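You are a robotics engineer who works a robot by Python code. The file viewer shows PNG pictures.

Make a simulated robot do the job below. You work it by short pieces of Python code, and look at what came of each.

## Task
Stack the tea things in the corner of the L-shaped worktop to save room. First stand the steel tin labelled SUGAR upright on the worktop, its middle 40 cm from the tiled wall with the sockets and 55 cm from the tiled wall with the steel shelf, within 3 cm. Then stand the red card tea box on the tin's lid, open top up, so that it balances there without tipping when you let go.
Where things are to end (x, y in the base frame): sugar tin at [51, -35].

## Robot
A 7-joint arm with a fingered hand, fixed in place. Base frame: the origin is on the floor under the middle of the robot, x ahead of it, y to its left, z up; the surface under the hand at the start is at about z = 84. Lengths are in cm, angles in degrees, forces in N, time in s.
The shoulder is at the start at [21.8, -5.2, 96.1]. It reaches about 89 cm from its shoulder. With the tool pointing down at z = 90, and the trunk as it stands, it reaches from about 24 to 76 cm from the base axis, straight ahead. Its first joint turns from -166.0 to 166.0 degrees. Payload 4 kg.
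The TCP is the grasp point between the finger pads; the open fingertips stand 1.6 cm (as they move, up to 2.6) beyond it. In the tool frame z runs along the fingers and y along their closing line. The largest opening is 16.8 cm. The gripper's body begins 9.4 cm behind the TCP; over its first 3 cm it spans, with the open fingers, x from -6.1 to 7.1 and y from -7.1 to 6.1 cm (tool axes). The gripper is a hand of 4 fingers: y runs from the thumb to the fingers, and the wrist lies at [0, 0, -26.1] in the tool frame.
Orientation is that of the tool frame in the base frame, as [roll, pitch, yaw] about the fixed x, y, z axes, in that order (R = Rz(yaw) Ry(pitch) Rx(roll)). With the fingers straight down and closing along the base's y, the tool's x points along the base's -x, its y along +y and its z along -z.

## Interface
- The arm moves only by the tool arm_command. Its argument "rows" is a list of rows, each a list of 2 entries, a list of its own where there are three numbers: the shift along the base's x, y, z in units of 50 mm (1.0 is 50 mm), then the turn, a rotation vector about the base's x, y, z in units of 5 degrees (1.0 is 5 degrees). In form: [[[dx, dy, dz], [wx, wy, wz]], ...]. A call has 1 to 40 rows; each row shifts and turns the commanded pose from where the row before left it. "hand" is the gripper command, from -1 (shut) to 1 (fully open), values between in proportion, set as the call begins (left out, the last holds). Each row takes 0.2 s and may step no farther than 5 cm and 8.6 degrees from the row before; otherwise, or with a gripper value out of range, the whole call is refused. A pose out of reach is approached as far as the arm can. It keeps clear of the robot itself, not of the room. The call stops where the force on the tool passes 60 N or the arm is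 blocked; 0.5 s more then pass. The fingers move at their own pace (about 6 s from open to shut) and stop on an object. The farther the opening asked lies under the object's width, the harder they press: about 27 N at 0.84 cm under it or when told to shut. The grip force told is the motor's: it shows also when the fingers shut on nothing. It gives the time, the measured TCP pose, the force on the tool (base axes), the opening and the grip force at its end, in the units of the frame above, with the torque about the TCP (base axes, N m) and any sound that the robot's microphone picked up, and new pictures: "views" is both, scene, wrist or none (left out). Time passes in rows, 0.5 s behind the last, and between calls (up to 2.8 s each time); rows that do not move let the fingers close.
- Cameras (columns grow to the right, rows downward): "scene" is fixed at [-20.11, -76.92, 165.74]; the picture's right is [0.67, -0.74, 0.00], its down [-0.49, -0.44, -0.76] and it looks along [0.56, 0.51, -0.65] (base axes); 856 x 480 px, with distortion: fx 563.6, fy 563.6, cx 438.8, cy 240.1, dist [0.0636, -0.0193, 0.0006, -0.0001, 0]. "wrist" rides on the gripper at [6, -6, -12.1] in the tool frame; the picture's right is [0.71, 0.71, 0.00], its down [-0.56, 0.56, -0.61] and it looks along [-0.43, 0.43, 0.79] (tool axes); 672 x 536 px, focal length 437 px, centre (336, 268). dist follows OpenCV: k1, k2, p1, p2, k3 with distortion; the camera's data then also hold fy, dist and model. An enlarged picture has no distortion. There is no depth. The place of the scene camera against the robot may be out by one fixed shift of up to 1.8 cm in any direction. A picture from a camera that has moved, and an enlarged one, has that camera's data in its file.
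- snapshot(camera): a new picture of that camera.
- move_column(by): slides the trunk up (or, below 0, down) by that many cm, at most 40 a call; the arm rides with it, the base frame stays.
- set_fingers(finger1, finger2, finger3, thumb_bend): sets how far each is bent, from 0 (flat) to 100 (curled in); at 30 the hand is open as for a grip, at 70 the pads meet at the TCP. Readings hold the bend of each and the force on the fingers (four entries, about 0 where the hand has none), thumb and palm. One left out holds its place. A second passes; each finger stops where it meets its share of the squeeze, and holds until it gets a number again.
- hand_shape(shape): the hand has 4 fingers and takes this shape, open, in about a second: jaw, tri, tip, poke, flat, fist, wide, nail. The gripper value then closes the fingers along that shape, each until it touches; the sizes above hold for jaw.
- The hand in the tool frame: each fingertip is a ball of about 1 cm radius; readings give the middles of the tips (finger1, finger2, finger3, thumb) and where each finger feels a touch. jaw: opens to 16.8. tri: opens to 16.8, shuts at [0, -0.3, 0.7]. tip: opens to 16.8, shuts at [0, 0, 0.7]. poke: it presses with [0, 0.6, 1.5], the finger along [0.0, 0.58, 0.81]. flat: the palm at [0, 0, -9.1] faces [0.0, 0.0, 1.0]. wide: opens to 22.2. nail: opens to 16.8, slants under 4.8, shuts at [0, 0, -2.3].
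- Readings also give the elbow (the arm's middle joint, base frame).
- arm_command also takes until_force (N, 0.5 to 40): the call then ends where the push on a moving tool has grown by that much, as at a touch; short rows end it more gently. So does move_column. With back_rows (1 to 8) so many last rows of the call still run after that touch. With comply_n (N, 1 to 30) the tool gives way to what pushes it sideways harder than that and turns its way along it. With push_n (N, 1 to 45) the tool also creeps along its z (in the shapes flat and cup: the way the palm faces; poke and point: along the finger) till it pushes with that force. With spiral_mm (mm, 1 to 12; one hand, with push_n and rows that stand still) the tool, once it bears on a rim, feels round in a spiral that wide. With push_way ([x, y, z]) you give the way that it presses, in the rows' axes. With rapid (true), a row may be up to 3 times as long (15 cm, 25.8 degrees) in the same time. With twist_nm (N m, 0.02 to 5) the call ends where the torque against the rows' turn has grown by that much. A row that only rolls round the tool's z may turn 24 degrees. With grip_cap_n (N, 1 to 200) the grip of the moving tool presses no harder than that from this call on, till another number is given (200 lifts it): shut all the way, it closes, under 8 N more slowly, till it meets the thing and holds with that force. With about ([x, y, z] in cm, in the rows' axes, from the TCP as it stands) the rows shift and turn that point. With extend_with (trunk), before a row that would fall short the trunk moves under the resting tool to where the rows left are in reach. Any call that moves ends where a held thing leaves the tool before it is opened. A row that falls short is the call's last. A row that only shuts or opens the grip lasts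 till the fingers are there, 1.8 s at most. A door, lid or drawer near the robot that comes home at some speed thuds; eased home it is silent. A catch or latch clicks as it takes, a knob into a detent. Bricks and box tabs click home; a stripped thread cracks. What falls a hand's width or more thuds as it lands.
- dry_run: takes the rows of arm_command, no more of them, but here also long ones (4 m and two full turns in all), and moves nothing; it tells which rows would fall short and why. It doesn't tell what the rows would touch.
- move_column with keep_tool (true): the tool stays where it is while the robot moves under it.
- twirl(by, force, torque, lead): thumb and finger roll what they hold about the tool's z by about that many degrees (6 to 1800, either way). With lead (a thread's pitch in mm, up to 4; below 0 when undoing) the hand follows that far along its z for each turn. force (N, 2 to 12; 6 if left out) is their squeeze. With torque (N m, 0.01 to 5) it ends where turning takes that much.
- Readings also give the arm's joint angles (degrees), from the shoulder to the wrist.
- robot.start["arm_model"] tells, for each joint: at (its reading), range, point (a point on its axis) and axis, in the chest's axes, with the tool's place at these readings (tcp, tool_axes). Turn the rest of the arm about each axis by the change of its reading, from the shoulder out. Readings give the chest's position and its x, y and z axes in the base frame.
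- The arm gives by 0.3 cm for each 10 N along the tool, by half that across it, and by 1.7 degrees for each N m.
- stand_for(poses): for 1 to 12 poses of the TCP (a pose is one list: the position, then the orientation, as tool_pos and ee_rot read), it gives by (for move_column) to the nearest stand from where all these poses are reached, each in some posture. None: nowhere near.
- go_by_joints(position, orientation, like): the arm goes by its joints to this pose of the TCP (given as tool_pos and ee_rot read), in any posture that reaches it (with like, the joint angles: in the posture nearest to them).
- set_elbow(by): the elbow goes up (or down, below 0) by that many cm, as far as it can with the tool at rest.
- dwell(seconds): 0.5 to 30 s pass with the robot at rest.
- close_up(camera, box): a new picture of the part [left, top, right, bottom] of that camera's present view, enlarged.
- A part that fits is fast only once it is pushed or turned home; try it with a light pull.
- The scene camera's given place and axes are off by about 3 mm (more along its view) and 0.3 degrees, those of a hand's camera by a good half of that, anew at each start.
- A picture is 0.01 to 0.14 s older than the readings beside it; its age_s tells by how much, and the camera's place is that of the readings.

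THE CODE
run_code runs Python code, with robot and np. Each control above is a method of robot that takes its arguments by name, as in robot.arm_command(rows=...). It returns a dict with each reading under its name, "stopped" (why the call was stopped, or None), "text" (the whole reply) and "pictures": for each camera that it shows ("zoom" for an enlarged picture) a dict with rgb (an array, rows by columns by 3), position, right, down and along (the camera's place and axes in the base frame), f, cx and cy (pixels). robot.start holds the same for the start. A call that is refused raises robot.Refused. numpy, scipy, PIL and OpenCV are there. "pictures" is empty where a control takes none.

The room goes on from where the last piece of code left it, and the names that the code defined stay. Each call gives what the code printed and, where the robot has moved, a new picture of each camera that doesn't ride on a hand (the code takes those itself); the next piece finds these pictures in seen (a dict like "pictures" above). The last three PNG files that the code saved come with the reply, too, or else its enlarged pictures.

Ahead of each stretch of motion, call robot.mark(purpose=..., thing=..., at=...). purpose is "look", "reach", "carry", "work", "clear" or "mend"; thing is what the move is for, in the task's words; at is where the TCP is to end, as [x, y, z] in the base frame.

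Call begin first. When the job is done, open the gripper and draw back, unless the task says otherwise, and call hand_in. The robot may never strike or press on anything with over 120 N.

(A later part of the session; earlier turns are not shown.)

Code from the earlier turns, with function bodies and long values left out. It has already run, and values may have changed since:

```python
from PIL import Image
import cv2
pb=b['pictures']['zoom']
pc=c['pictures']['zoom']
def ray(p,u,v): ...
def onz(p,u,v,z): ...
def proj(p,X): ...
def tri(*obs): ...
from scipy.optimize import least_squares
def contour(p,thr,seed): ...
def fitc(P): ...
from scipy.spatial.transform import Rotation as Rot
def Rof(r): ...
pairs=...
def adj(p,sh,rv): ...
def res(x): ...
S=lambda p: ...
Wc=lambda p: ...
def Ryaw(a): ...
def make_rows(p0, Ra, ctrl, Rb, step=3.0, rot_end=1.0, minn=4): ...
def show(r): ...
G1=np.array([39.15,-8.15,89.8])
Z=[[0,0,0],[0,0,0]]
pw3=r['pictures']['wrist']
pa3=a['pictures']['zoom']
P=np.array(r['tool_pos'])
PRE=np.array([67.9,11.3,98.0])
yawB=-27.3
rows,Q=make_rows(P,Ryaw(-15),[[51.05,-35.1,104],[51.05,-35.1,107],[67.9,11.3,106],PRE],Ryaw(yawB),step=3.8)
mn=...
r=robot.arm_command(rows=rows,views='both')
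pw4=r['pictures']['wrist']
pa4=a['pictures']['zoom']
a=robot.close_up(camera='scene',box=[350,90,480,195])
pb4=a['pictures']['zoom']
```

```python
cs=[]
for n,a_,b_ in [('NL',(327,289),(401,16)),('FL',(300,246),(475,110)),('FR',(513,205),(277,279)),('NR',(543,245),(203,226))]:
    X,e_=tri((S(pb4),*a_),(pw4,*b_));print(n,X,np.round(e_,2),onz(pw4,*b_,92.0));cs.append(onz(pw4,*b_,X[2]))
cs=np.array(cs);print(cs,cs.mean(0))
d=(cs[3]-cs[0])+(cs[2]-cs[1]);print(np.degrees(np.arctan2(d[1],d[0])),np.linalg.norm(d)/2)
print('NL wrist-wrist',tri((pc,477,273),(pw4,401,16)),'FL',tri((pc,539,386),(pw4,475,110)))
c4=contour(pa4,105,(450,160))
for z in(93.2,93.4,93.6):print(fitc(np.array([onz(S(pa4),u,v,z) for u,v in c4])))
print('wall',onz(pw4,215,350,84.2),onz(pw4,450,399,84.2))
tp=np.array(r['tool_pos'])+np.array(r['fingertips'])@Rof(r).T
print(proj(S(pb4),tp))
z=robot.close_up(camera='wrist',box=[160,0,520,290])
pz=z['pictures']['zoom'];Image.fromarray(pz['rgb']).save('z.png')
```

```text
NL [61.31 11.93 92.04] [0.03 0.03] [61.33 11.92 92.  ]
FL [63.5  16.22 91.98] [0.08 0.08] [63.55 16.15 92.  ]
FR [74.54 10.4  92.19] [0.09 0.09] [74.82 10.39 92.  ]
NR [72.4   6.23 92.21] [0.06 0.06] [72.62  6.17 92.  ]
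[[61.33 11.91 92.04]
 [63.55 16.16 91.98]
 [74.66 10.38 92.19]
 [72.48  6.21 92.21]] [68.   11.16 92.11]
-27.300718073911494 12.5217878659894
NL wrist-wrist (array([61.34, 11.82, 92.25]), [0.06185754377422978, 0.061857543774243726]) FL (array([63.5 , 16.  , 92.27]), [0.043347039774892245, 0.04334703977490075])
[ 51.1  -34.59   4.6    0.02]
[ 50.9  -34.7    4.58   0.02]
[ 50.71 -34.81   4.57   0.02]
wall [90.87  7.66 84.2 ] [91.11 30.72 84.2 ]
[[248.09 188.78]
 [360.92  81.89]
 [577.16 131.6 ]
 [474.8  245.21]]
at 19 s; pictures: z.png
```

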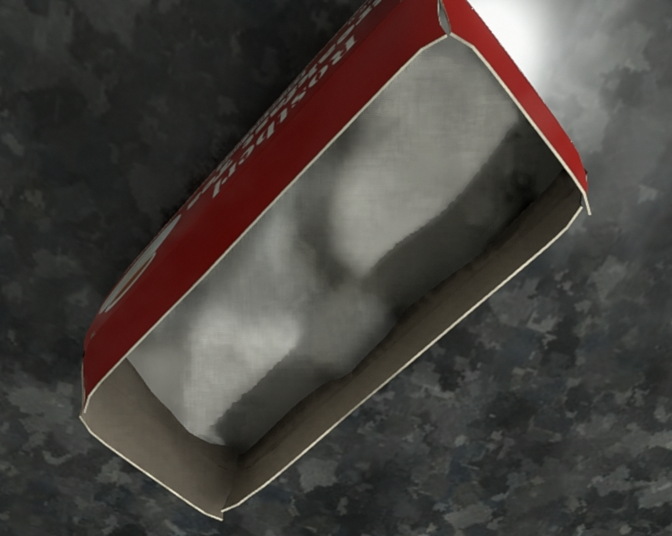

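```python
G2=np.array([67.95,11.15,88.0])
robot.mark(purpose='reach',thing='red card tea box',at=G2.tolist())
rows,Q=make_rows(PRE,Ryaw(yawB),[[67.95,11.15,95],G2],Ryaw(yawB),step=2.4)
r=robot.arm_command(rows=rows,views='both')
show(r)
pw5=r['pictures']['wrist'];Image.fromarray(pw5['rgb']).save('w5.png')
a=robot.close_up(camera='scene',box=[350,100,480,205])
pb5=a['pictures']['zoom'];Image.fromarray(pb5['rgb']).save('b5.png')
```

```text
{'stopped': None, 't': 20.5, 'tool_pos': [68.13, 11.54, 88.0], 'ee_rot': [179.8, -0.1, 152.7], 'force': [0.4, 1.6, 0.7], 'moment': [-0.04, -0.03, -0.02], 'grip_width': 16.79, 'finger_force': 0.1, 'shape': 'jaw', 'bend': [30.0, 30.0, 30.0, 30.0], 'finger forces': [0.1, 0.4, 0.0, 0.0, 0.1, 0.0], 'fingertips': [[9.27, 0.06, 0.69], [-0.01, 9.41, 0.74], [-9.4, -0.03, 0.75], [-0.08, -9.42, 0.7]], 'touch': [None, [0.05, 7.02, -3.67], None, None], 'joint angles': [12.1, -30.0, 41.8, 69.7, -0.6, 68.4, -44.3], 'elbow': [41.62, 2.79, 121.31], "joints allow a turn about the tool's z of": [230.0, -130.0], 'trunk travel left (down, up)': [-52.5, 6.5], 'chest position': [-0.1, 0.03, 104.14]}
at 21 s; pictures: scene, w5.png, b5.png
```

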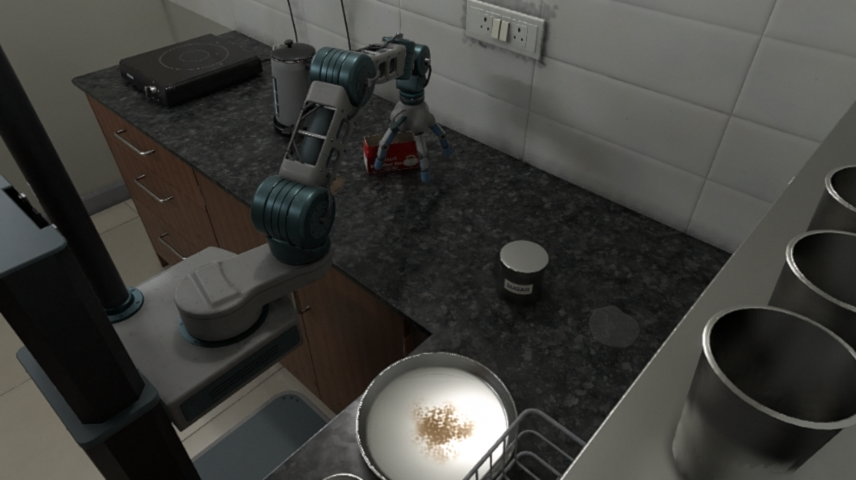

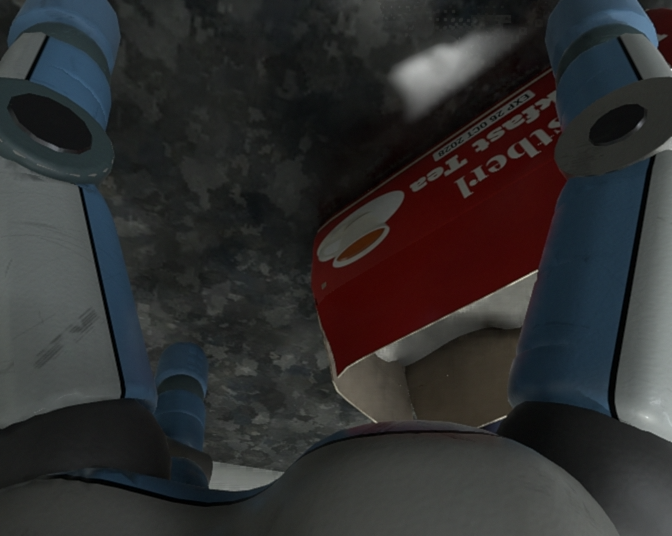

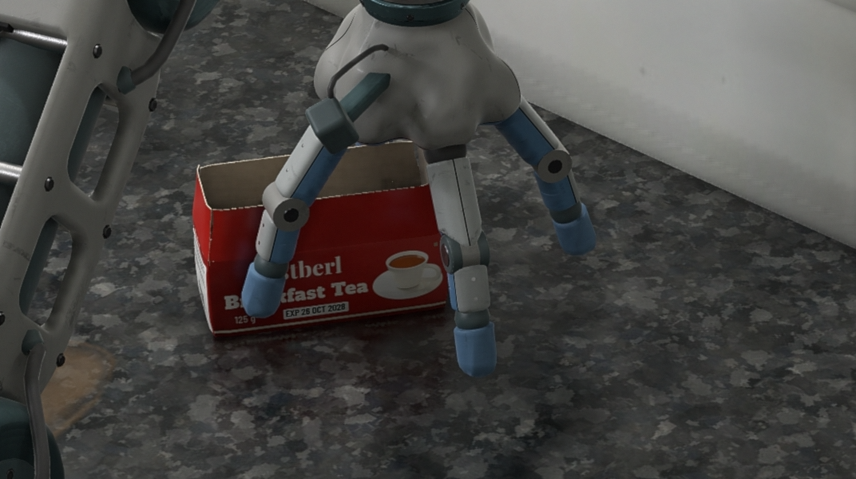

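```python
print(np.array(rows)[:,0]*5)
a=robot.close_up(camera='scene',box=[345,115,445,190])
pb6=a['pictures']['zoom'];Image.fromarray(np.clip(pb6['rgb']*1.5,0,255).astype(np.uint8)).save('b6.png')
w=robot.snapshot(camera='wrist');pw6=w['pictures']['wrist'];show(w)
Image.fromarray(np.clip(pw6['rgb']*1.8,0,255).astype(np.uint8)).save('w6.png')
z=robot.close_up(camera='wrist',box=[290,0,672,305])
pz6=z['pictures']['zoom'];Image.fromarray(np.clip(pz6['rgb']*1.8,0,255).astype(np.uint8)).save('z6.png')
```

```text
[[ 0.01 -0.03 -0.55]
 [ 0.02 -0.05 -1.43]
 [ 0.01 -0.04 -1.95]
 [ 0.01 -0.02 -2.13]
 [ 0.   -0.01 -1.95]
 [ 0.   -0.   -1.43]
 [ 0.   -0.   -0.55]]
{'stopped': None, 'taken': ''}
at 21 s; pictures: b6.png, w6.png, z6.png
```

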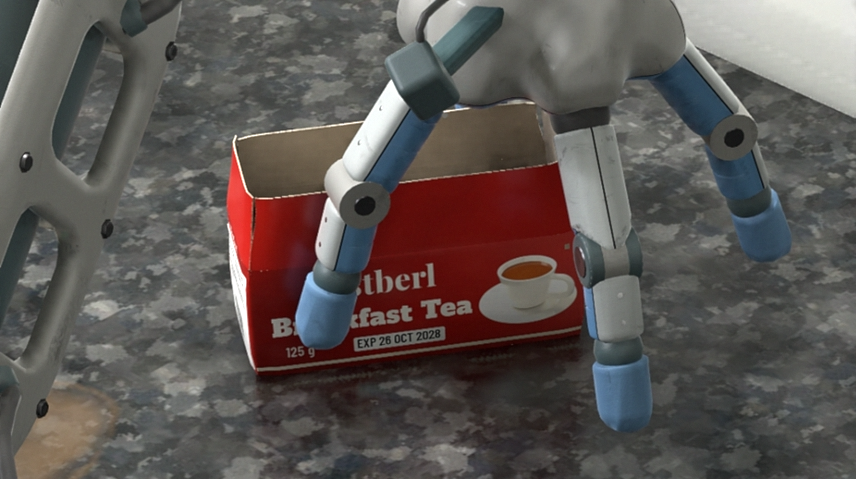

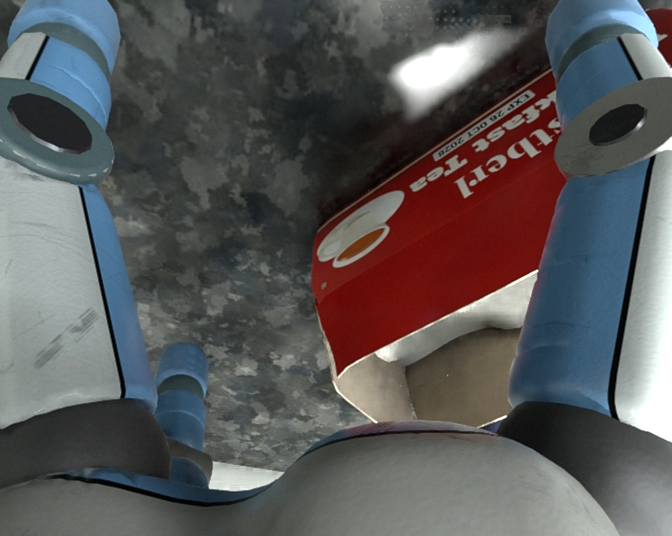

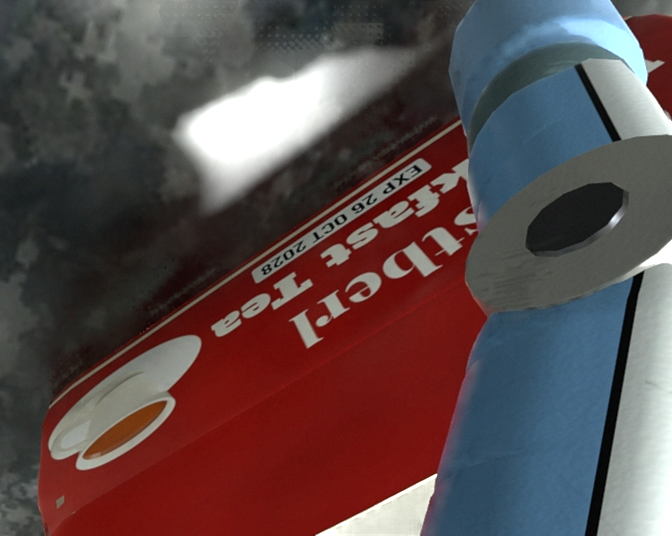

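```python
M={}
for n,a_,b_ in pairs:
    M[n]=tri((S(pb),*a_),(Wc(pc),*b_))[0]
for n,a_,b_ in [('NL',(327,289),(401,16)),('FL',(300,246),(475,110)),('FR',(513,205),(277,279)),('NR',(543,245),(203,226))]:
    M[n]=tri((S(pb4),*a_),(pw4,*b_))[0]
C0=np.array([67.93,11.2,84.2]);RB0=Rot.from_euler('z',-27.3,degrees=True)
ML={k:RB0.inv().apply(v-C0) for k,v in M.items()}
for k,v in ML.items():print(k,v)
obs=[(S(pb6),'bot near-left',(257,377)),(S(pb6),'NL',(254,199)),(S(pb6),'FL',(235,138)),(S(pb6),'125g',(300,352)),(S(pb6),'R mark',(567,246)),(S(pb6),'exp left bot',(355,352)),(S(pb6),'exp right bot',(445,340)),(S(pb6),'tea',(527,270)),(S(pb6),'mid near-left',(250,270)),
(pz6,'R mark',(60,502)),(pz6,'tea',(124,431)),(pz6,'exp left bot',(421,157)),(pz6,'exp right bot',(251,273)),(pw6,'NR',(336,378))]
def fitbox(obs,x0):
    def f(x):
        R=Rot.from_euler('xyz',x[3:],degrees=True)
        return np.concatenate([(proj(p,x[:3]+R.apply(ML[n]))-uv)*((x[:3]-p['position'])@p['along'])/p['f'] for p,n,uv in obs])
    o=least_squares(f,x0);return o.x,o.fun
xb,fu=fitbox(obs,[65,17,84.2,0,0,-30]);print(xb,fu)
Rb=Rot.from_euler('xyz',xb[3:],degrees=True)
Rt=Rof(r);T=np.array(r['tool_pos'])
for sx in(-1,1):
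  for sy in(-1,1):
    for l in([6.75*sx,3.0*sy,0],[6.8*sx,3.1*sy,4.6],[6.25*sx,2.4*sy,7.9]):
        X=xb[:3]+Rb.apply(l);print(np.array(l),X,'tool',(X-T)@Rt)
```

```text
bot near-left [-6.91 -2.98  0.24]
top near-left [-6.31 -2.44  7.93]
mid near-left [-6.88 -3.23  5.32]
125g [-5.1  -3.22  1.1 ]
R mark [ 6.   -3.19  4.38]
exp left bot [-2.86 -3.22  0.81]
exp right bot [ 0.88 -3.22  0.74]
tea [ 4.36 -3.23  3.52]
bot near-right [ 6.61 -2.98 -0.02]
NL [-6.22 -2.39  7.84]
FL [-6.24  2.43  7.78]
FR [6.24 2.32 7.99]
NR [ 6.25 -2.36  8.01]
[ 66.17  17.56  84.15   0.89  -0.88 -34.22] [ 0.04 -0.17  0.08  0.13  0.12  0.11  0.06  0.    0.01 -0.03  0.07 -0.08
  0.1  -0.05  0.06 -0.02 -0.07  0.01  0.1  -0.15  0.1  -0.09  0.06 -0.04
  0.09 -0.09  0.    0.12]
[-6.75 -3.    0.  ] [58.91 18.87 84.  ] tool [11.55  2.27  4.03]
[-6.8 -3.1  4.6] [58.71 18.8  88.6 ] tool [11.7   2.13 -0.57]
[-6.25 -2.4   7.9 ] [59.49 19.05 91.92] tool [11.13  2.73 -3.89]
[-6.75  3.    0.  ] [62.28 23.83 84.09] tool [10.83  8.23  3.95]
[-6.8  3.1  4.6] [62.2  23.92 88.69] tool [10.95  8.29 -0.65]
[-6.25  2.4   7.9 ] [62.19 23.02 91.99] tool [10.55  7.49 -3.95]
[ 6.75 -3.    0.  ] [70.07 11.28 84.21] tool [-1.85  0.65  3.79]
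[ 6.8 -3.1  4.6] [69.96 11.15 88.81] tool [-1.8   0.49 -0.81]
[ 6.25 -2.4   7.9 ] [69.82 12.02 92.11] tool [-1.28  1.22 -4.11]
[6.75 3.   0.  ] [73.44 16.24 84.3 ] tool [-2.57  6.6   3.72]
[6.8 3.1 4.6] [73.44 16.28 88.9 ] tool [-2.55  6.65 -0.88]
[6.25 2.4  7.9 ] [72.52 15.99 92.18] tool [-1.85  5.99 -4.16]
at 21 s; pictures: none, as the robot has not moved
```

```python
yawB=-34.2;PRE2=np.array([66.17,17.5,95.5])
rows,Q=make_rows(T,Ryaw(-27.3),[[T[0],T[1],95],[T[0],T[1],97],[66.17,17.5,97],PRE2],Ryaw(yawB),step=2.4)
def dbox(X):
    l=Rb.inv().apply(X-xb[:3])-[0,0,4];return np.linalg.norm(np.maximum(np.abs(l)-[6.9,3.25,4],0))
yw=-27.3+np.r_[0,np.cumsum(np.array(rows)[:,1,2]*5)]
cl=[min(dbox(q+Ryaw(y).apply(t))-1.1 for t in r['fingertips']) for q,y in zip(Q,yw)]
print(np.round(cl,2));assert min(cl)>0.3
robot.mark(purpose='mend',thing='red card tea box',at=PRE2.tolist())
r=robot.arm_command(rows=rows,views='both');show(r)
pw7=r['pictures']['wrist'];Image.fromarray(np.clip(pw7['rgb']*1.4,0,255).astype(np.uint8)).save('w7.png')
a=robot.close_up(camera='scene',box=[335,105,445,190])
pb7=a['pictures']['zoom'];Image.fromarray(np.clip(pb7['rgb']*1.4,0,255).astype(np.uint8)).save('b7.png')
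```

```text
[0.53 0.49 0.36 0.15 0.06 1.59 2.52 2.72 2.68 2.45]
Traceback (most recent call last):
  File "code16", line 8, in <module>
    print(np.round(cl,2));assert min(cl)>0.3
                                 ^^^^^^^^^^^
AssertionError
at 21 s; pictures: none, as the robot has not moved
```

```python
bk=T+[-0.15,-0.2,0]
rA,QA=make_rows(T,Ryaw(-27.3),[[bk[0],bk[1],92],[bk[0],bk[1],95],[bk[0],bk[1],96.5],[bk[0],bk[1],97],[66.6,16,97],PRE2],Ryaw(-27.3),step=2.2)
fr=np.clip((QA[:,1]-T[1])/(PRE2[1]-T[1]),0,1);yw=-27.3+fr*(yawB+27.3)
rows=[[rA[i][0],[0,0,float((yw[i+1]-yw[i])/5)]] for i in range(len(rA))]
cl=[min(dbox(q+Ryaw(y).apply(t))-1.1 for t in r['fingertips']) for q,y in zip(QA,yw)]
print(np.round(cl,2));assert min(cl)>0.3
robot.mark(purpose='mend',thing='red card tea box',at=PRE2.tolist())
r=robot.arm_command(rows=rows,views='both');show(r)
pw7=r['pictures']['wrist'];Image.fromarray(np.clip(pw7['rgb']*1.4,0,255).astype(np.uint8)).save('w7.png')
a=robot.close_up(camera='scene',box=[335,105,445,190])
pb7=a['pictures']['zoom'];Image.fromarray(np.clip(pb7['rgb']*1.4,0,255).astype(np.uint8)).save('b7.png')
```

```text
[0.53 0.55 0.59 0.63 0.67 1.75 2.69 2.73 2.58 2.5  2.45]
{'stopped': None, 't': 23.0, 'tool_pos': [65.95, 17.27, 95.36], 'ee_rot': [179.9, 0.1, 146.1], 'force': [-1.1, -0.2, -0.8], 'moment': [0.01, -0.01, 0.0], 'grip_width': 16.79, 'finger_force': 0.1, 'shape': 'jaw', 'bend': [30.0, 30.0, 30.0, 30.0], 'finger forces': [0.0, 0.1, 0.1, 0.0, 0.1, 0.0], 'fingertips': [[9.27, 0.06, 0.69], [-0.03, 9.42, 0.64], [-9.4, -0.03, 0.75], [-0.08, -9.42, 0.7]], 'joint angles': [4.7, -27.9, 36.3, 64.1, 0.2, 79.5, -33.1], 'elbow': [39.4, 5.67, 123.03], "joints allow a turn about the tool's z of": [210.0, -200.0], 'trunk travel left (down, up)': [-52.5, 6.5], 'chest position':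 [-0.11, 0.02, 104.14]}
at 23 s; pictures: scene, w7.png, b7.png
```

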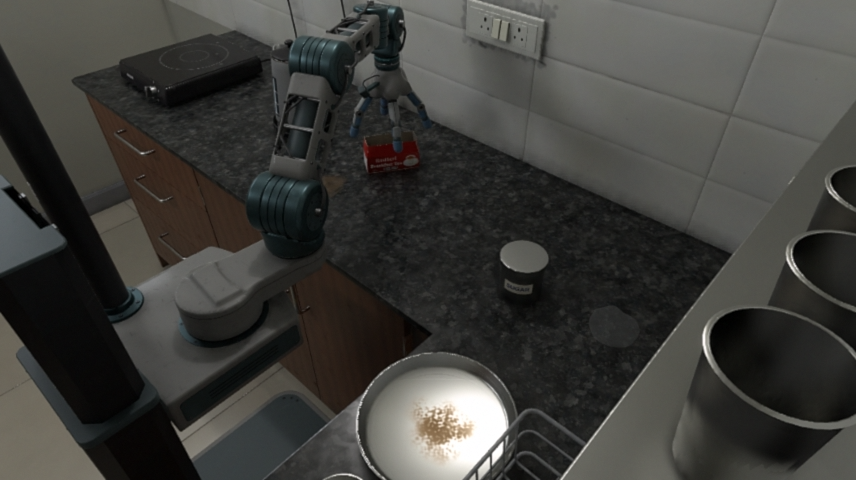

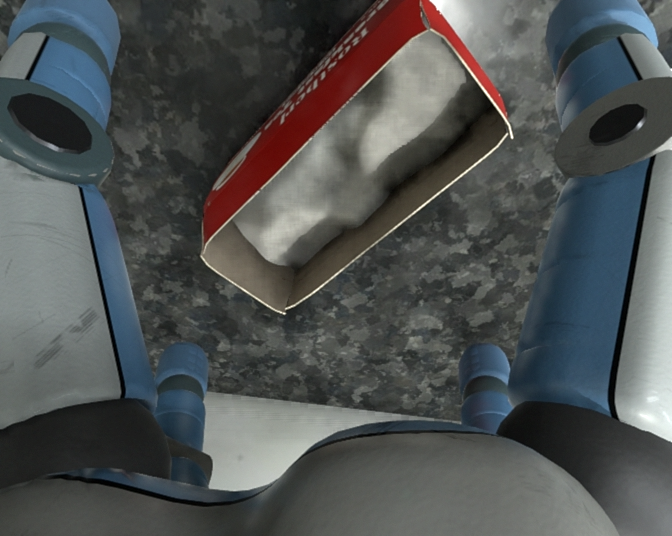

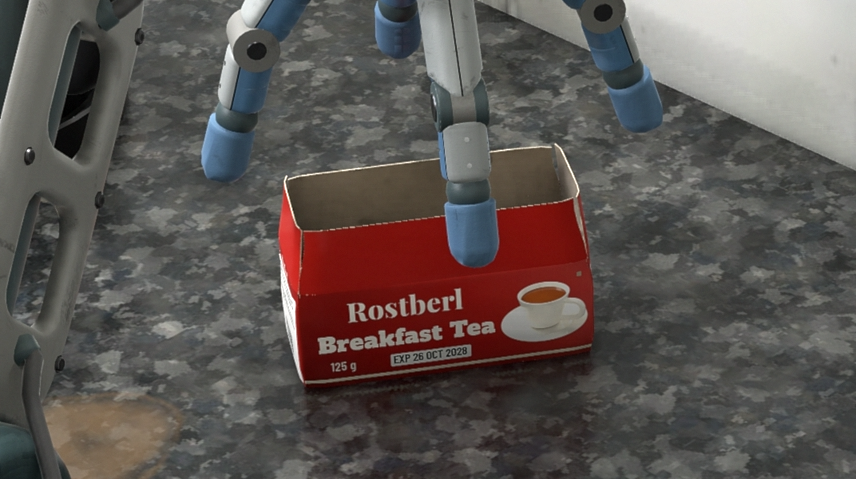

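```python
cs=[]
for n,a_,b_ in [('NL',(302,232),(429,29)),('FL',(286,179),(510,133)),('FR',(555,146),(284,313)),('NR',(578,197),(202,256))]:
    X,e_=tri((S(pb7),*a_),(pw7,*b_));print(n,X,np.round(e_,2));cs.append(onz(pw7,*b_,X[2]))
cs=np.array(cs);cb=cs.mean(0);print(cb)
d=(cs[3]-cs[0])+(cs[2]-cs[1]);yb=np.degrees(np.arctan2(d[1],d[0]));print(yb,np.linalg.norm(d)/2)
T=np.array(r['tool_pos']);ycur=r['ee_rot'][2]-180
assert np.linalg.norm(cb[:2]-T[:2])<1.2 and abs(yb-ycur)<4
G2=np.array([cb[0],cb[1],88.7])
robot.mark(purpose='reach',thing='red card tea box',at=G2.tolist())
rows,Q=make_rows(T,Ryaw(ycur),[[cb[0],cb[1],94],G2],Ryaw(yb),step=2.0,rot_end=0.5)
r=robot.arm_command(rows=rows,until_force=5,views='both');show(r)
pw8=r['pictures']['wrist'];Image.fromarray(np.clip(pw8['rgb']*1.4,0,255).astype(np.uint8)).save('w8.png')
a=robot.close_up(camera='scene',box=[335,105,445,190])
pb8=a['pictures']['zoom'];Image.fromarray(np.clip(pb8['rgb']*1.4,0,255).astype(np.uint8)).save('b8.png')
```

```text
NL [59.5  19.03 92.  ] [0.09 0.09]
FL [62.18 23.04 91.94] [0.09 0.09]
FR [72.47 15.95 92.17] [0.13 0.13]
NR [69.84 12.02 92.13] [0.08 0.08]
[66.1  17.46 92.06]
-34.00226238919842 12.53249755039648
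{'stopped': None, 't': 26.0, 'tool_pos': [65.96, 17.54, 88.82], 'ee_rot': [-179.9, 0.0, 145.6], 'force': [0.0, 0.1, 0.5], 'moment': [-0.03, 0.0, -0.04], 'grip_width': 16.79, 'finger_force': 0.0, 'shape': 'jaw', 'bend': [30.0, 30.0, 30.0, 30.0], 'finger forces': [0.0, 0.0, 0.1, 0.0, 0.0, 0.0], 'fingertips': [[9.27, 0.06, 0.69], [-0.03, 9.42, 0.64], [-9.4, -0.03, 0.75], [-0.08, -9.42, 0.7]], 'joint angles': [6.1, -30.0, 40.1, 71.2, 0.1, 68.7, -31.8], 'elbow': [40.47, 5.98, 121.98], "joints allow a turn about the tool's z of": [210.0, -140.0], 'trunk travel left (down, up)': [-52.5, 6.5], 'chest position': [-0.1, 0.02, 104.14]}
at 26 s; pictures: scene, w8.png, b8.png
```

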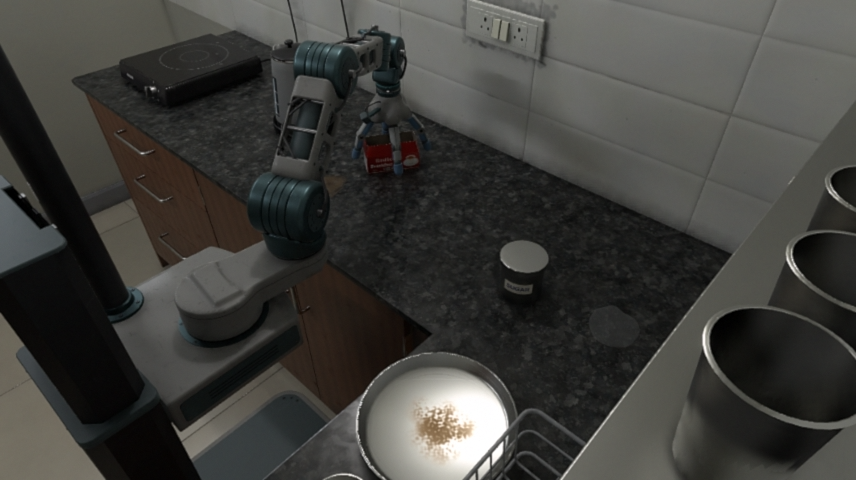

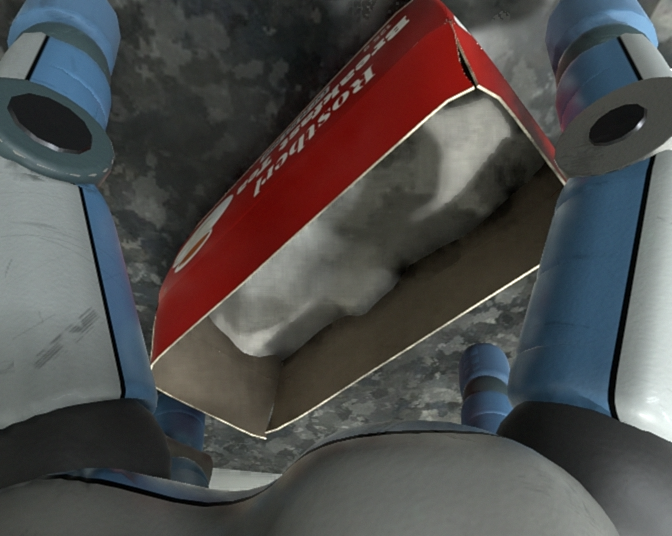

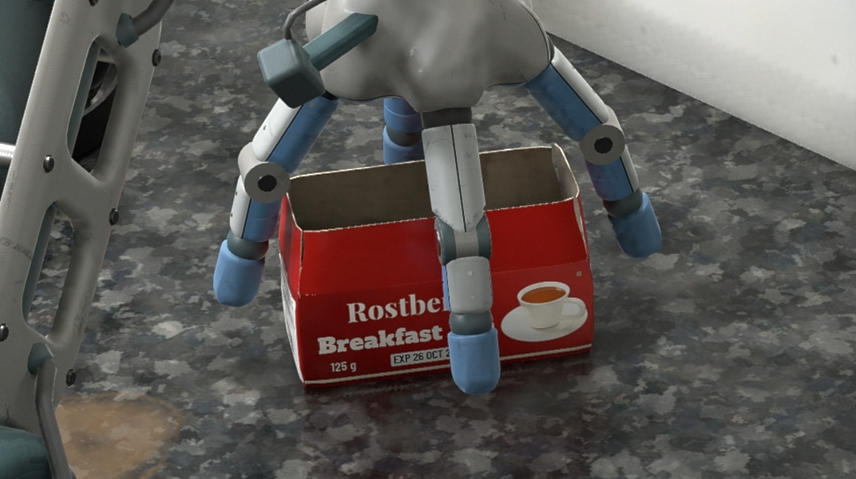

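```python
r=robot.arm_command(rows=[Z]*4,hand=-1,grip_cap_n=6,views='both');show(r)
pw9=r['pictures']['wrist'];Image.fromarray(np.clip(pw9['rgb']*1.4,0,255).astype(np.uint8)).save('w9.png')
a=robot.close_up(camera='scene',box=[335,105,445,190])
pb9=a['pictures']['zoom'];Image.fromarray(np.clip(pb9['rgb']*1.4,0,255).astype(np.uint8)).save('b9.png')
```

```text
{'stopped': None, 't': 31.2, 'tool_pos': [65.97, 17.55, 88.82], 'ee_rot': [-180.0, -0.1, 145.6], 'force': [0.5, 0.2, -0.1], 'mean force': [0.06, 0.05, 0.07], 'moment': [0.06, 0.06, -0.01], 'grip_width': 8.93, 'finger_force': 6.0, 'shape': 'jaw', 'bend': [36.0, 56.0, 38.0, 55.0], 'finger forces': [4.0, 5.9, 2.3, 0.0, 5.2, 0.1], 'fingertips': [[8.07, 0.04, 0.65], [-0.07, 3.96, 0.78], [-7.64, -0.02, 0.83], [0.01, -4.05, 0.67]], 'touch': [[7.13, 0.01, 0.12], [-0.04, 3.19, 0.75], [-6.86, 0.05, 0.38], [0.05, -3.26, 0.65]], 'joint angles': [6.2, -29.9, 40.1, 71.2, -0.1, 68.7, -31.7], 'elbow': [40.47, 5.98, 121.98], "joints allow a turn about the tool's z of": [210.0, -140.0], 'trunk travel left (down, up)': [-52.5, 6.5], 'chest position': [-0.1, 0.02, 104.14]}
at 31 s; pictures: scene, w9.png, b9.png
```

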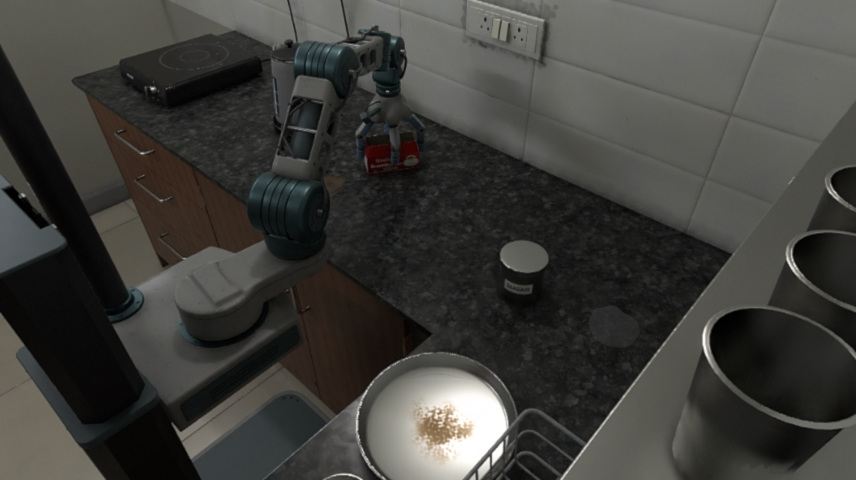

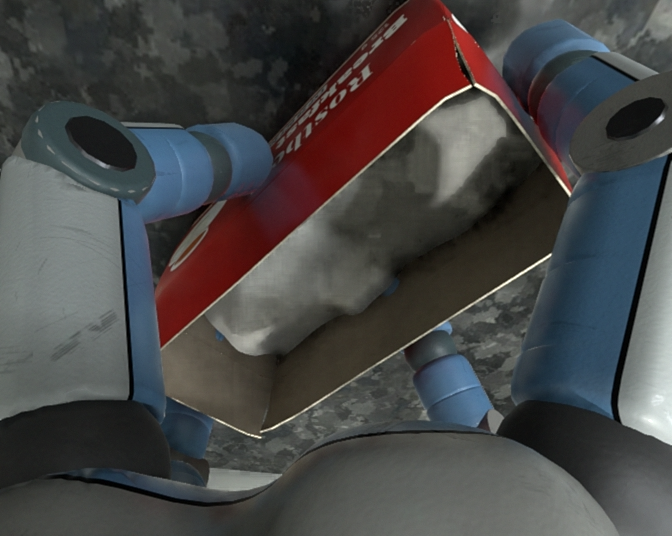

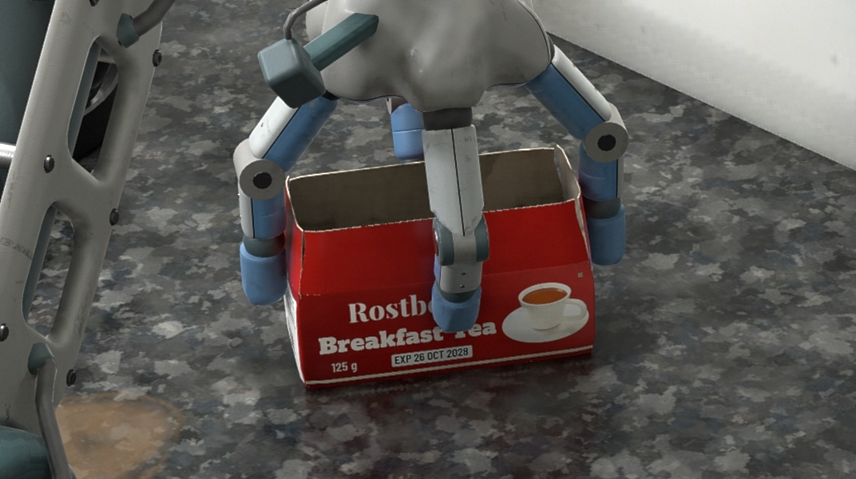

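```python
a=robot.close_up(camera='scene',box=[470,230,570,310]);pt=a['pictures']['zoom']
lc=fitc(np.array([onz(S(pt),u,v,93.4) for u,v in contour(pt,105,(450,160))]));print(lc)
assert np.hypot(lc[0]-51,lc[1]+35)<0.6
T=np.array(r['tool_pos']);ycur=r['ee_rot'][2]-180
PL=np.array([51.05,-34.8,100.0])
rows,Q=make_rows(T,Ryaw(ycur),[[T[0],T[1],103],[PL[0],PL[1],108],PL],Ryaw(ycur),step=3.5)
print(len(rows),Q[-9:],robot.dry_run(rows=rows)['text'])
robot.mark(purpose='carry',thing='red card tea box',at=[51.05,-34.9,98.0])
r=robot.arm_command(rows=rows+[Z]*2,views='both');show(r)
pw10=r['pictures']['wrist'];Image.fromarray(np.clip(pw10['rgb']*1.3,0,255).astype(np.uint8)).save('w10.png')
a=robot.close_up(camera='scene',box=[450,190,600,310])
pb10=a['pictures']['zoom'];Image.fromarray(np.clip(pb10['rgb']*1.4,0,255).astype(np.uint8)).save('b10.png')
```

```text
[ 50.9  -34.7    4.58   0.02]
27 [[ 54.21 -23.71 103.79]
 [ 53.47 -26.32 103.65]
 [ 52.79 -28.69 103.38]
 [ 52.2  -30.76 102.97]
 [ 51.71 -32.49 102.42]
 [ 51.34 -33.79 101.72]
 [ 51.12 -34.55 100.91]
 [ 51.05 -34.78 100.24]
 [ 51.05 -34.8  100.  ]] every row is in reach
fingertips at the last pose, as now bent (base frame): [[44.6, -30.4, 99.3], [53.4, -31.7, 99.3], [57.5, -39.2, 99.2], [48.9, -38.3, 99.3]]
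{'stopped': None, 't': 37.5, 'tool_pos': [51.37, -34.84, 99.89], 'ee_rot': [-180.0, 0.0, 145.6], 'force': [-0.6, 0.1, -1.1], 'mean force': [-0.04, -0.04, -1.58], 'moment': [0.0, 0.03, -0.01], 'grip_width': 8.83, 'finger_force': 5.8, 'shape': 'jaw', 'bend': [36.0, 56.0, 38.0, 55.0], 'finger forces': [4.0, 5.7, 1.6, 0.1, 4.9, 0.0], 'fingertips': [[8.07, 0.04, 0.65], [-0.07, 3.96, 0.78], [-7.64, -0.02, 0.83], [0.01, -4.05, 0.67]], 'touch': [[7.18, -0.04, 0.14], [0.01, 3.18, 0.73], [-6.75, 0.04, 0.36], [0.03, -3.38, 0.69]], 'joint angles': [50.9, -18.7, 19.9, 80.3, 0.1, 79.8, -87.8], 'elbow': [26.97, -19.38, 127.59], "joints allow a turn about the tool's z of": [270.0, -160.0], 'trunk travel left (down, up)': [-52.5, 6.5], 'chest position': [-0.1, 0.0, 104.1]}
at 38 s; pictures: scene, w10.png, b10.png
```

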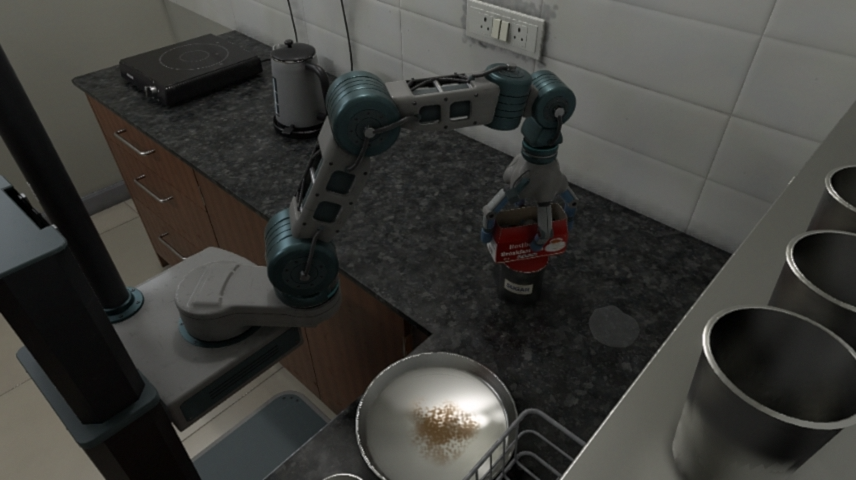

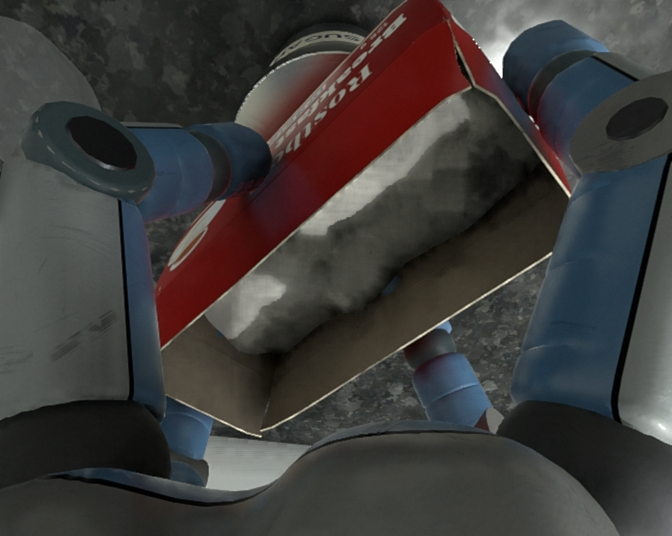

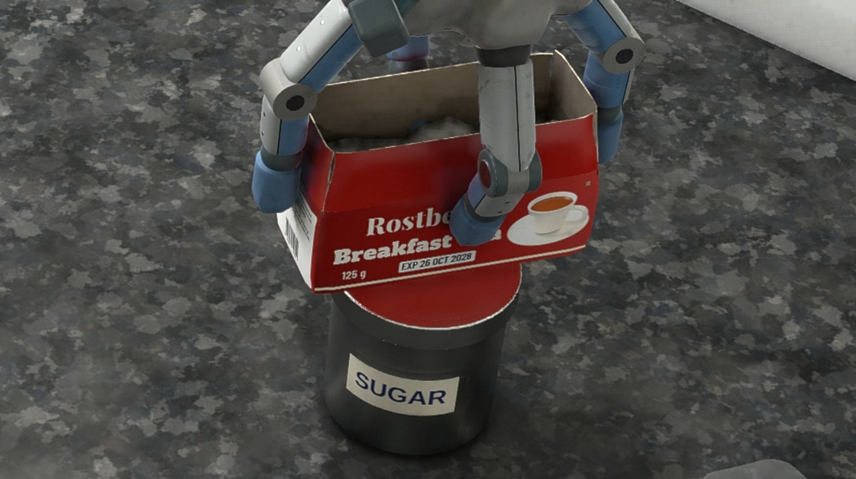

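```python
obs=[(S(pb10),'bot near-left',(314,294)),(S(pb10),'NL',(334,153)),(S(pb10),'NR',(594,113)),(S(pb10),'FR',(556,52)),(S(pb10),'125g',(353,275)),(S(pb10),'R mark',(588,184)),(S(pb10),'exp left bot',(399,273)),(S(pb10),'exp right bot',(475,261)),(S(pb10),'tea',(552,203))]
xb2,fu=fitbox(obs,[51,-35,95.3,0,0,-34]);print(xb2,np.abs(fu).max())
print('lid',fitc(np.array([onz(S(pb10),u,v,93.4) for u,v in [(345,292),(370,313),(400,324),(440,329),(480,321),(510,302),(521,275)]])))
dd=robot.dwell(seconds=2);print(dd['text'])
```

```text
[ 51.58 -34.48  94.77  -1.46  -0.63 -35.05] 0.12234674690373357
lid [ 50.91 -34.7    4.58   0.02]
t: 39.5
tool_pos: [51.38, -34.85, 99.9]
ee_rot: [-180.0, 0.0, 145.6]
force: [-0.2, -0.1, -1.8]
mean force: [0.01, 0.03, -1.62]
moment: [0.0, 0.03, -0.03]
grip_width: 8.79
finger_force: 5.7
shape: jaw
bend: [36.0, 56.0, 38.0, 55.0]
finger forces: [4.1, 5.9, 1.7, 0.0, 4.9, 0.0]
fingertips: [[8.07, 0.04, 0.65], [-0.07, 3.96, 0.78], [-7.64, -0.02, 0.83], [0.01, -4.05, 0.67]]
touch: [[7.21, -0.04, 0.07], [0.0, 3.25, 0.7], [-6.89, -0.03, 0.33], [-0.03, -3.43, 0.75]]
joint angles: [50.9, -18.7, 19.9, 80.3, 0.1, 79.8, -87.8]
elbow: [26.97, -19.38, 127.59]
trunk travel left (down, up): [-52.5, 6.5]
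chest position: [-0.1, 0.0, 104.1]
chest axes: [[1.0, 0.0, -0.0001], [0.0, 1.0, 0.0001], [0.0001, -0.0001, 1.0]]
at 40 s; pictures: scene
```

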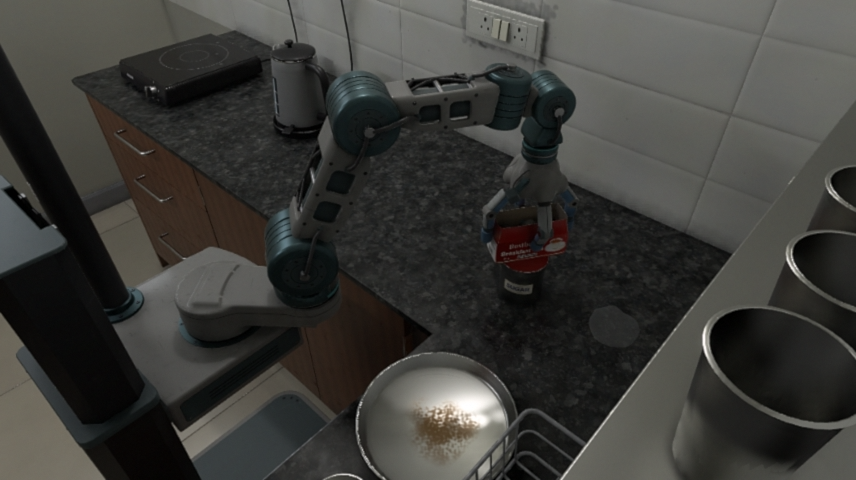

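```python
ms=[r['moment'],dd['moment']]
for i in range(4):
    dd=robot.dwell(seconds=0.5);ms.append(dd['moment'])
ms=np.array(ms);print(ms);m=ms.mean(0)
com=np.array([m[1],-m[0]])/1.6*100;ax=np.array([np.cos(np.radians(-34.4)),np.sin(np.radians(-34.4))])
print(com,com@ax,dd['t'])
```

```text
[[ 0.    0.03 -0.01]
 [ 0.    0.03 -0.03]
 [-0.01 -0.01 -0.02]
 [-0.02  0.    0.  ]
 [ 0.    0.   -0.04]
 [ 0.    0.02 -0.02]]
[0.73 0.31] 0.4250930705909638 41.5
at 42 s; pictures: scene
```

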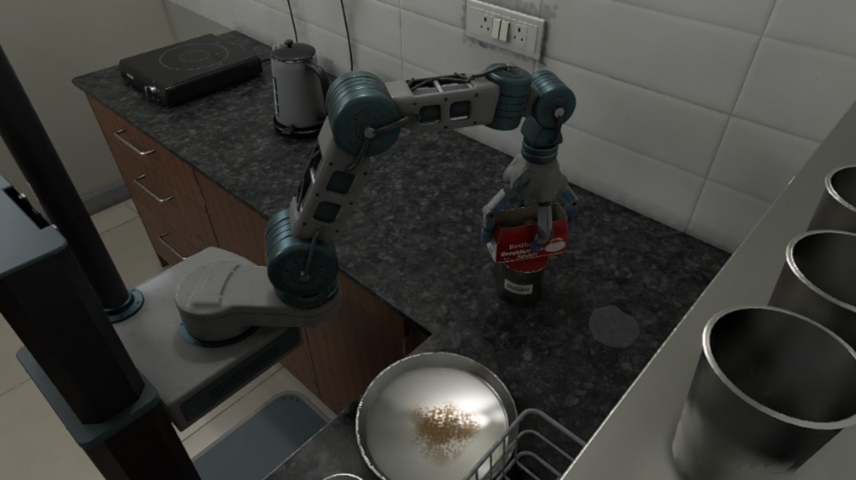

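```python
rows=[[[-0.042,-0.01,-0.08],[0,0,0]]]*2+[[[0,0,-0.08],[0,0,0]],[[0,0,-0.06],[0,0,0]]]+[[[0,0,-0.03],[0,0,0]]]*7
r=robot.arm_command(rows=rows,until_force=3,views='both');show(r)
pw11=r['pictures']['wrist'];Image.fromarray(np.clip(pw11['rgb']*1.3,0,255).astype(np.uint8)).save('w11.png')
a=robot.close_up(camera='scene',box=[450,190,600,310])
pb11=a['pictures']['zoom'];Image.fromarray(np.clip(pb11['rgb']*1.4,0,255).astype(np.uint8)).save('b11.png')
```

```text
{'stopped': "stopped in row 9: the force on the tool changed by as much as was asked; the commanded pose now lies on the row's line, as far along as the tool got", 't': 43.9, 'tool_pos': [50.87, -34.95, 98.14], 'ee_rot': [-180.0, 0.0, 145.6], 'force': [0.1, 0.1, -0.8], 'moment': [-0.01, -0.06, -0.01], 'grip_width': 8.9, 'finger_force': 6.0, 'shape': 'jaw', 'bend': [36.0, 56.0, 38.0, 55.0], 'finger forces': [3.9, 5.6, 1.5, 0.1, 4.8, 0.0], 'fingertips': [[8.07, 0.04, 0.65], [-0.07, 3.96, 0.78], [-7.74, -0.06, 0.8], [0.01, -4.05, 0.67]], 'touch': [[7.18, 0.0, 0.09], [0.11, 3.18, 0.81], [-6.81, -0.01, 0.41], [-0.06, -3.45, 0.66]], 'joint angles': [51.7, -19.2, 19.6, 84.3, 0.0, 76.1, -88.0], 'elbow': [26.46, -19.51, 127.53], "joints allow a turn about the tool's z of": [270.0, -90.0], 'trunk travel left (down, up)': [-52.5, 6.5], 'chest position': [-0.1, 0.0, 104.09], 'stopped in row 9': "the force on the tool changed by as much as was asked; the commanded pose now lies on the row's line, as far along as the tool got"}
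at 44 s; pictures: scene, w11.png, b11.png
```

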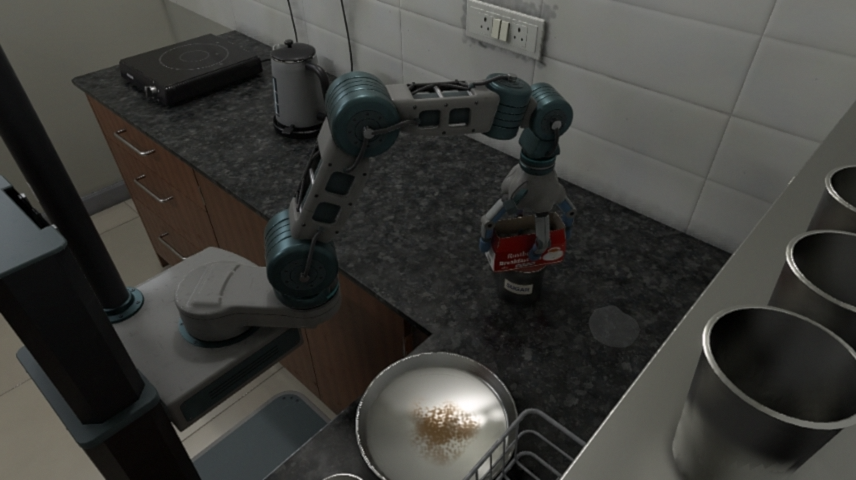

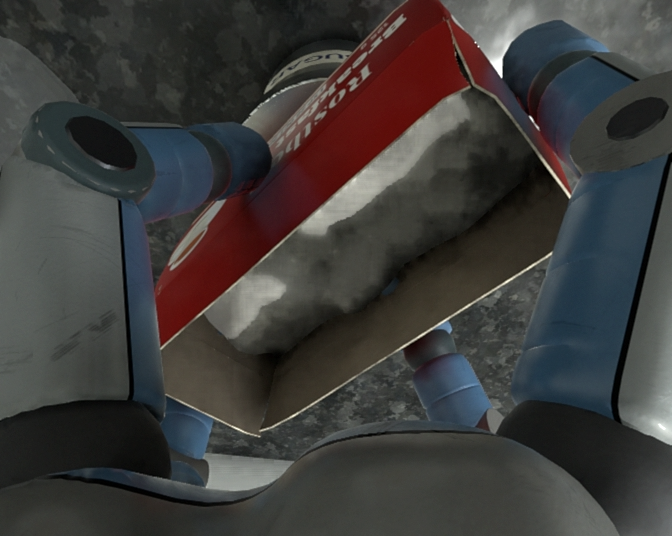

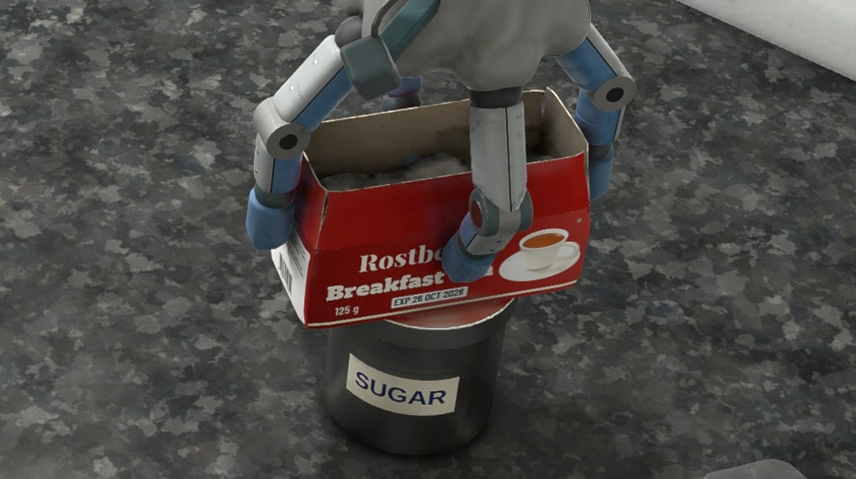

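```python
T=np.array(r['tool_pos']);E=T+[0,0,15]
robot.mark(purpose='clear',thing='red card tea box',at=E.tolist())
r=robot.arm_command(rows=[Z],hand=1);show(r)
assert r['grip_width']>16 and max(r['finger forces'])<0.35
rows,Q=make_rows(T,Ryaw(ycur),[E],Ryaw(ycur),step=2.6)
r=robot.arm_command(rows=rows,views='both');show(r)
pw12=r['pictures']['wrist'];Image.fromarray(np.clip(pw12['rgb']*1.3,0,255).astype(np.uint8)).save('w12.png')
a=robot.close_up(camera='scene',box=[450,190,600,310])
pb12=a['pictures']['zoom'];Image.fromarray(np.clip(pb12['rgb']*1.4,0,255).astype(np.uint8)).save('b12.png')
```

```text
{'stopped': None, 't': 45.2, 'tool_pos': [50.86, -34.95, 98.13], 'ee_rot': [-180.0, 0.0, 145.6], 'force': [-0.4, 0.0, 0.4], 'mean force': [-0.14, -0.19, -0.38], 'moment': [-0.01, -0.01, 0.01], 'grip_width': 16.78, 'finger_force': 0.1, 'shape': 'jaw', 'bend': [30.0, 30.0, 30.0, 30.0], 'finger forces': [0.0, 0.0, 0.1, 0.0, 0.0, 0.1], 'fingertips': [[9.42, -0.07, 0.68], [0.09, 9.3, 0.61], [-9.27, 0.0, 0.67], [0.04, -9.37, 0.75]], 'joint angles': [51.7, -19.2, 19.6, 84.3, 0.1, 76.0, -88.1], 'elbow': [26.46, -19.51, 127.53], "joints allow a turn about the tool's z of": [270.0, -90.0], 'trunk travel left (down, up)': [-52.5, 6.5], 'chest position': [-0.11, 0.0, 104.1]}
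{'stopped': None, 't': 47.4, 'tool_pos': [50.77, -35.09, 113.13], 'ee_rot': [-180.0, 0.1, 145.6], 'force': [-0.2, 0.1, 0.6], 'moment': [-0.03, 0.0, -0.01], 'grip_width': 16.78, 'finger_force': 0.1, 'shape': 'jaw', 'bend': [30.0, 30.0, 30.0, 30.0], 'finger forces': [0.0, 0.1, 0.1, 0.1, 0.1, 0.0], 'fingertips': [[9.34, 0.09, 0.76], [0.03, 9.41, 0.55], [-9.27, 0.0, 0.67], [-0.02, -9.42, 0.6]], 'joint angles': [43.3, -7.4, 25.5, 45.1, 0.0, 109.3, -91.4], 'elbow': [29.78, -20.13, 126.1], "joints allow a turn about the tool's z of": [270.0, -80.0], 'trunk travel left (down, up)': [-52.5, 6.5], 'chest position': [-0.11, 0.0, 104.12]}
at 47 s; pictures: scene, w12.png, b12.png
```

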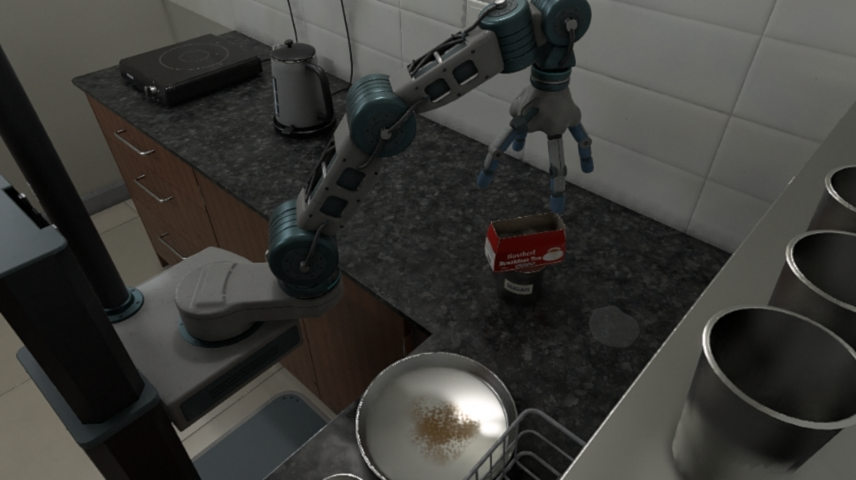

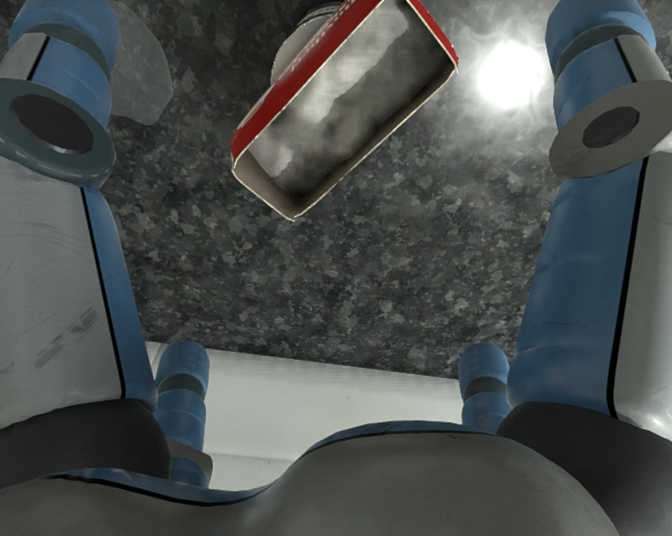

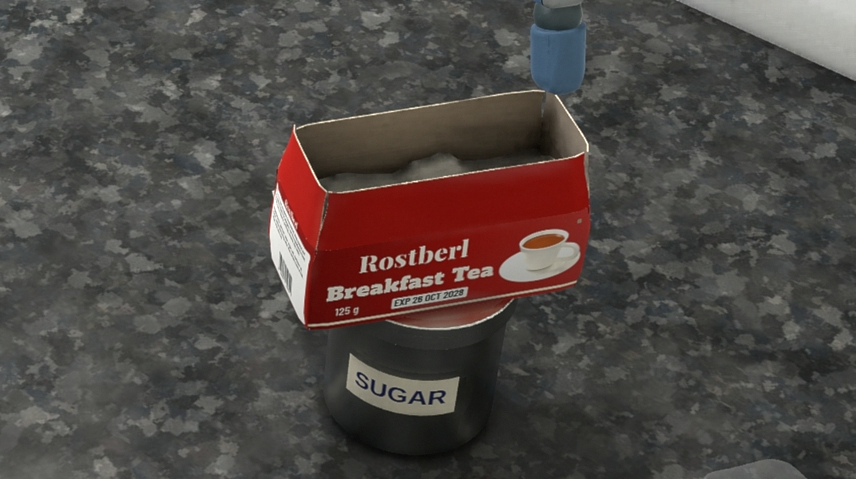

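```python
a=robot.close_up(camera='scene',box=[450,190,600,310]);p=a['pictures']['zoom']
g=lambda q:cv2.cvtColor(q['rgb'],cv2.COLOR_RGB2GRAY)[100:460,260:600].astype(np.float32)
print('drift px',cv2.phaseCorrelate(g(p),g(pb12)))
obs=[(S(pb12),'bot near-left',(307,329)),(S(pb12),'NL',(327,192)),(S(pb12),'NR',(586,152)),(S(pb12),'FR',(548,91)),(S(pb12),'FL',(295,127)),(S(pb12),'125g',(346,311)),(S(pb12),'R mark',(579,221)),(pw12,'FL',(457,66)),(pw12,'FR',(293,220)),(pw12,'NR',(233,171))]
print(fitbox(obs,[51,-35,93.4,0,0,-34])[0])
print('lid',fitc(np.array([onz(S(pb12),u,v,93.4) for u,v in [(388,320),(410,326),(440,329),(480,321),(500,311),(514,298)]])))
print('wall',onz(pw12,215,348,84.2),onz(pw12,450,378,84.2))
```

```text
drift px ((-0.0002241905057189797, 0.0039562825626262565), 0.9783489987290935)
[ 50.25 -35.04  93.77  -0.07   0.51 -34.17]
lid [ 51.01 -34.64   4.67   0.02]
wall [ 90.48 -44.89  84.2 ] [ 90.75 -10.68  84.2 ]
at 47 s; pictures: 065_zoom.png
```

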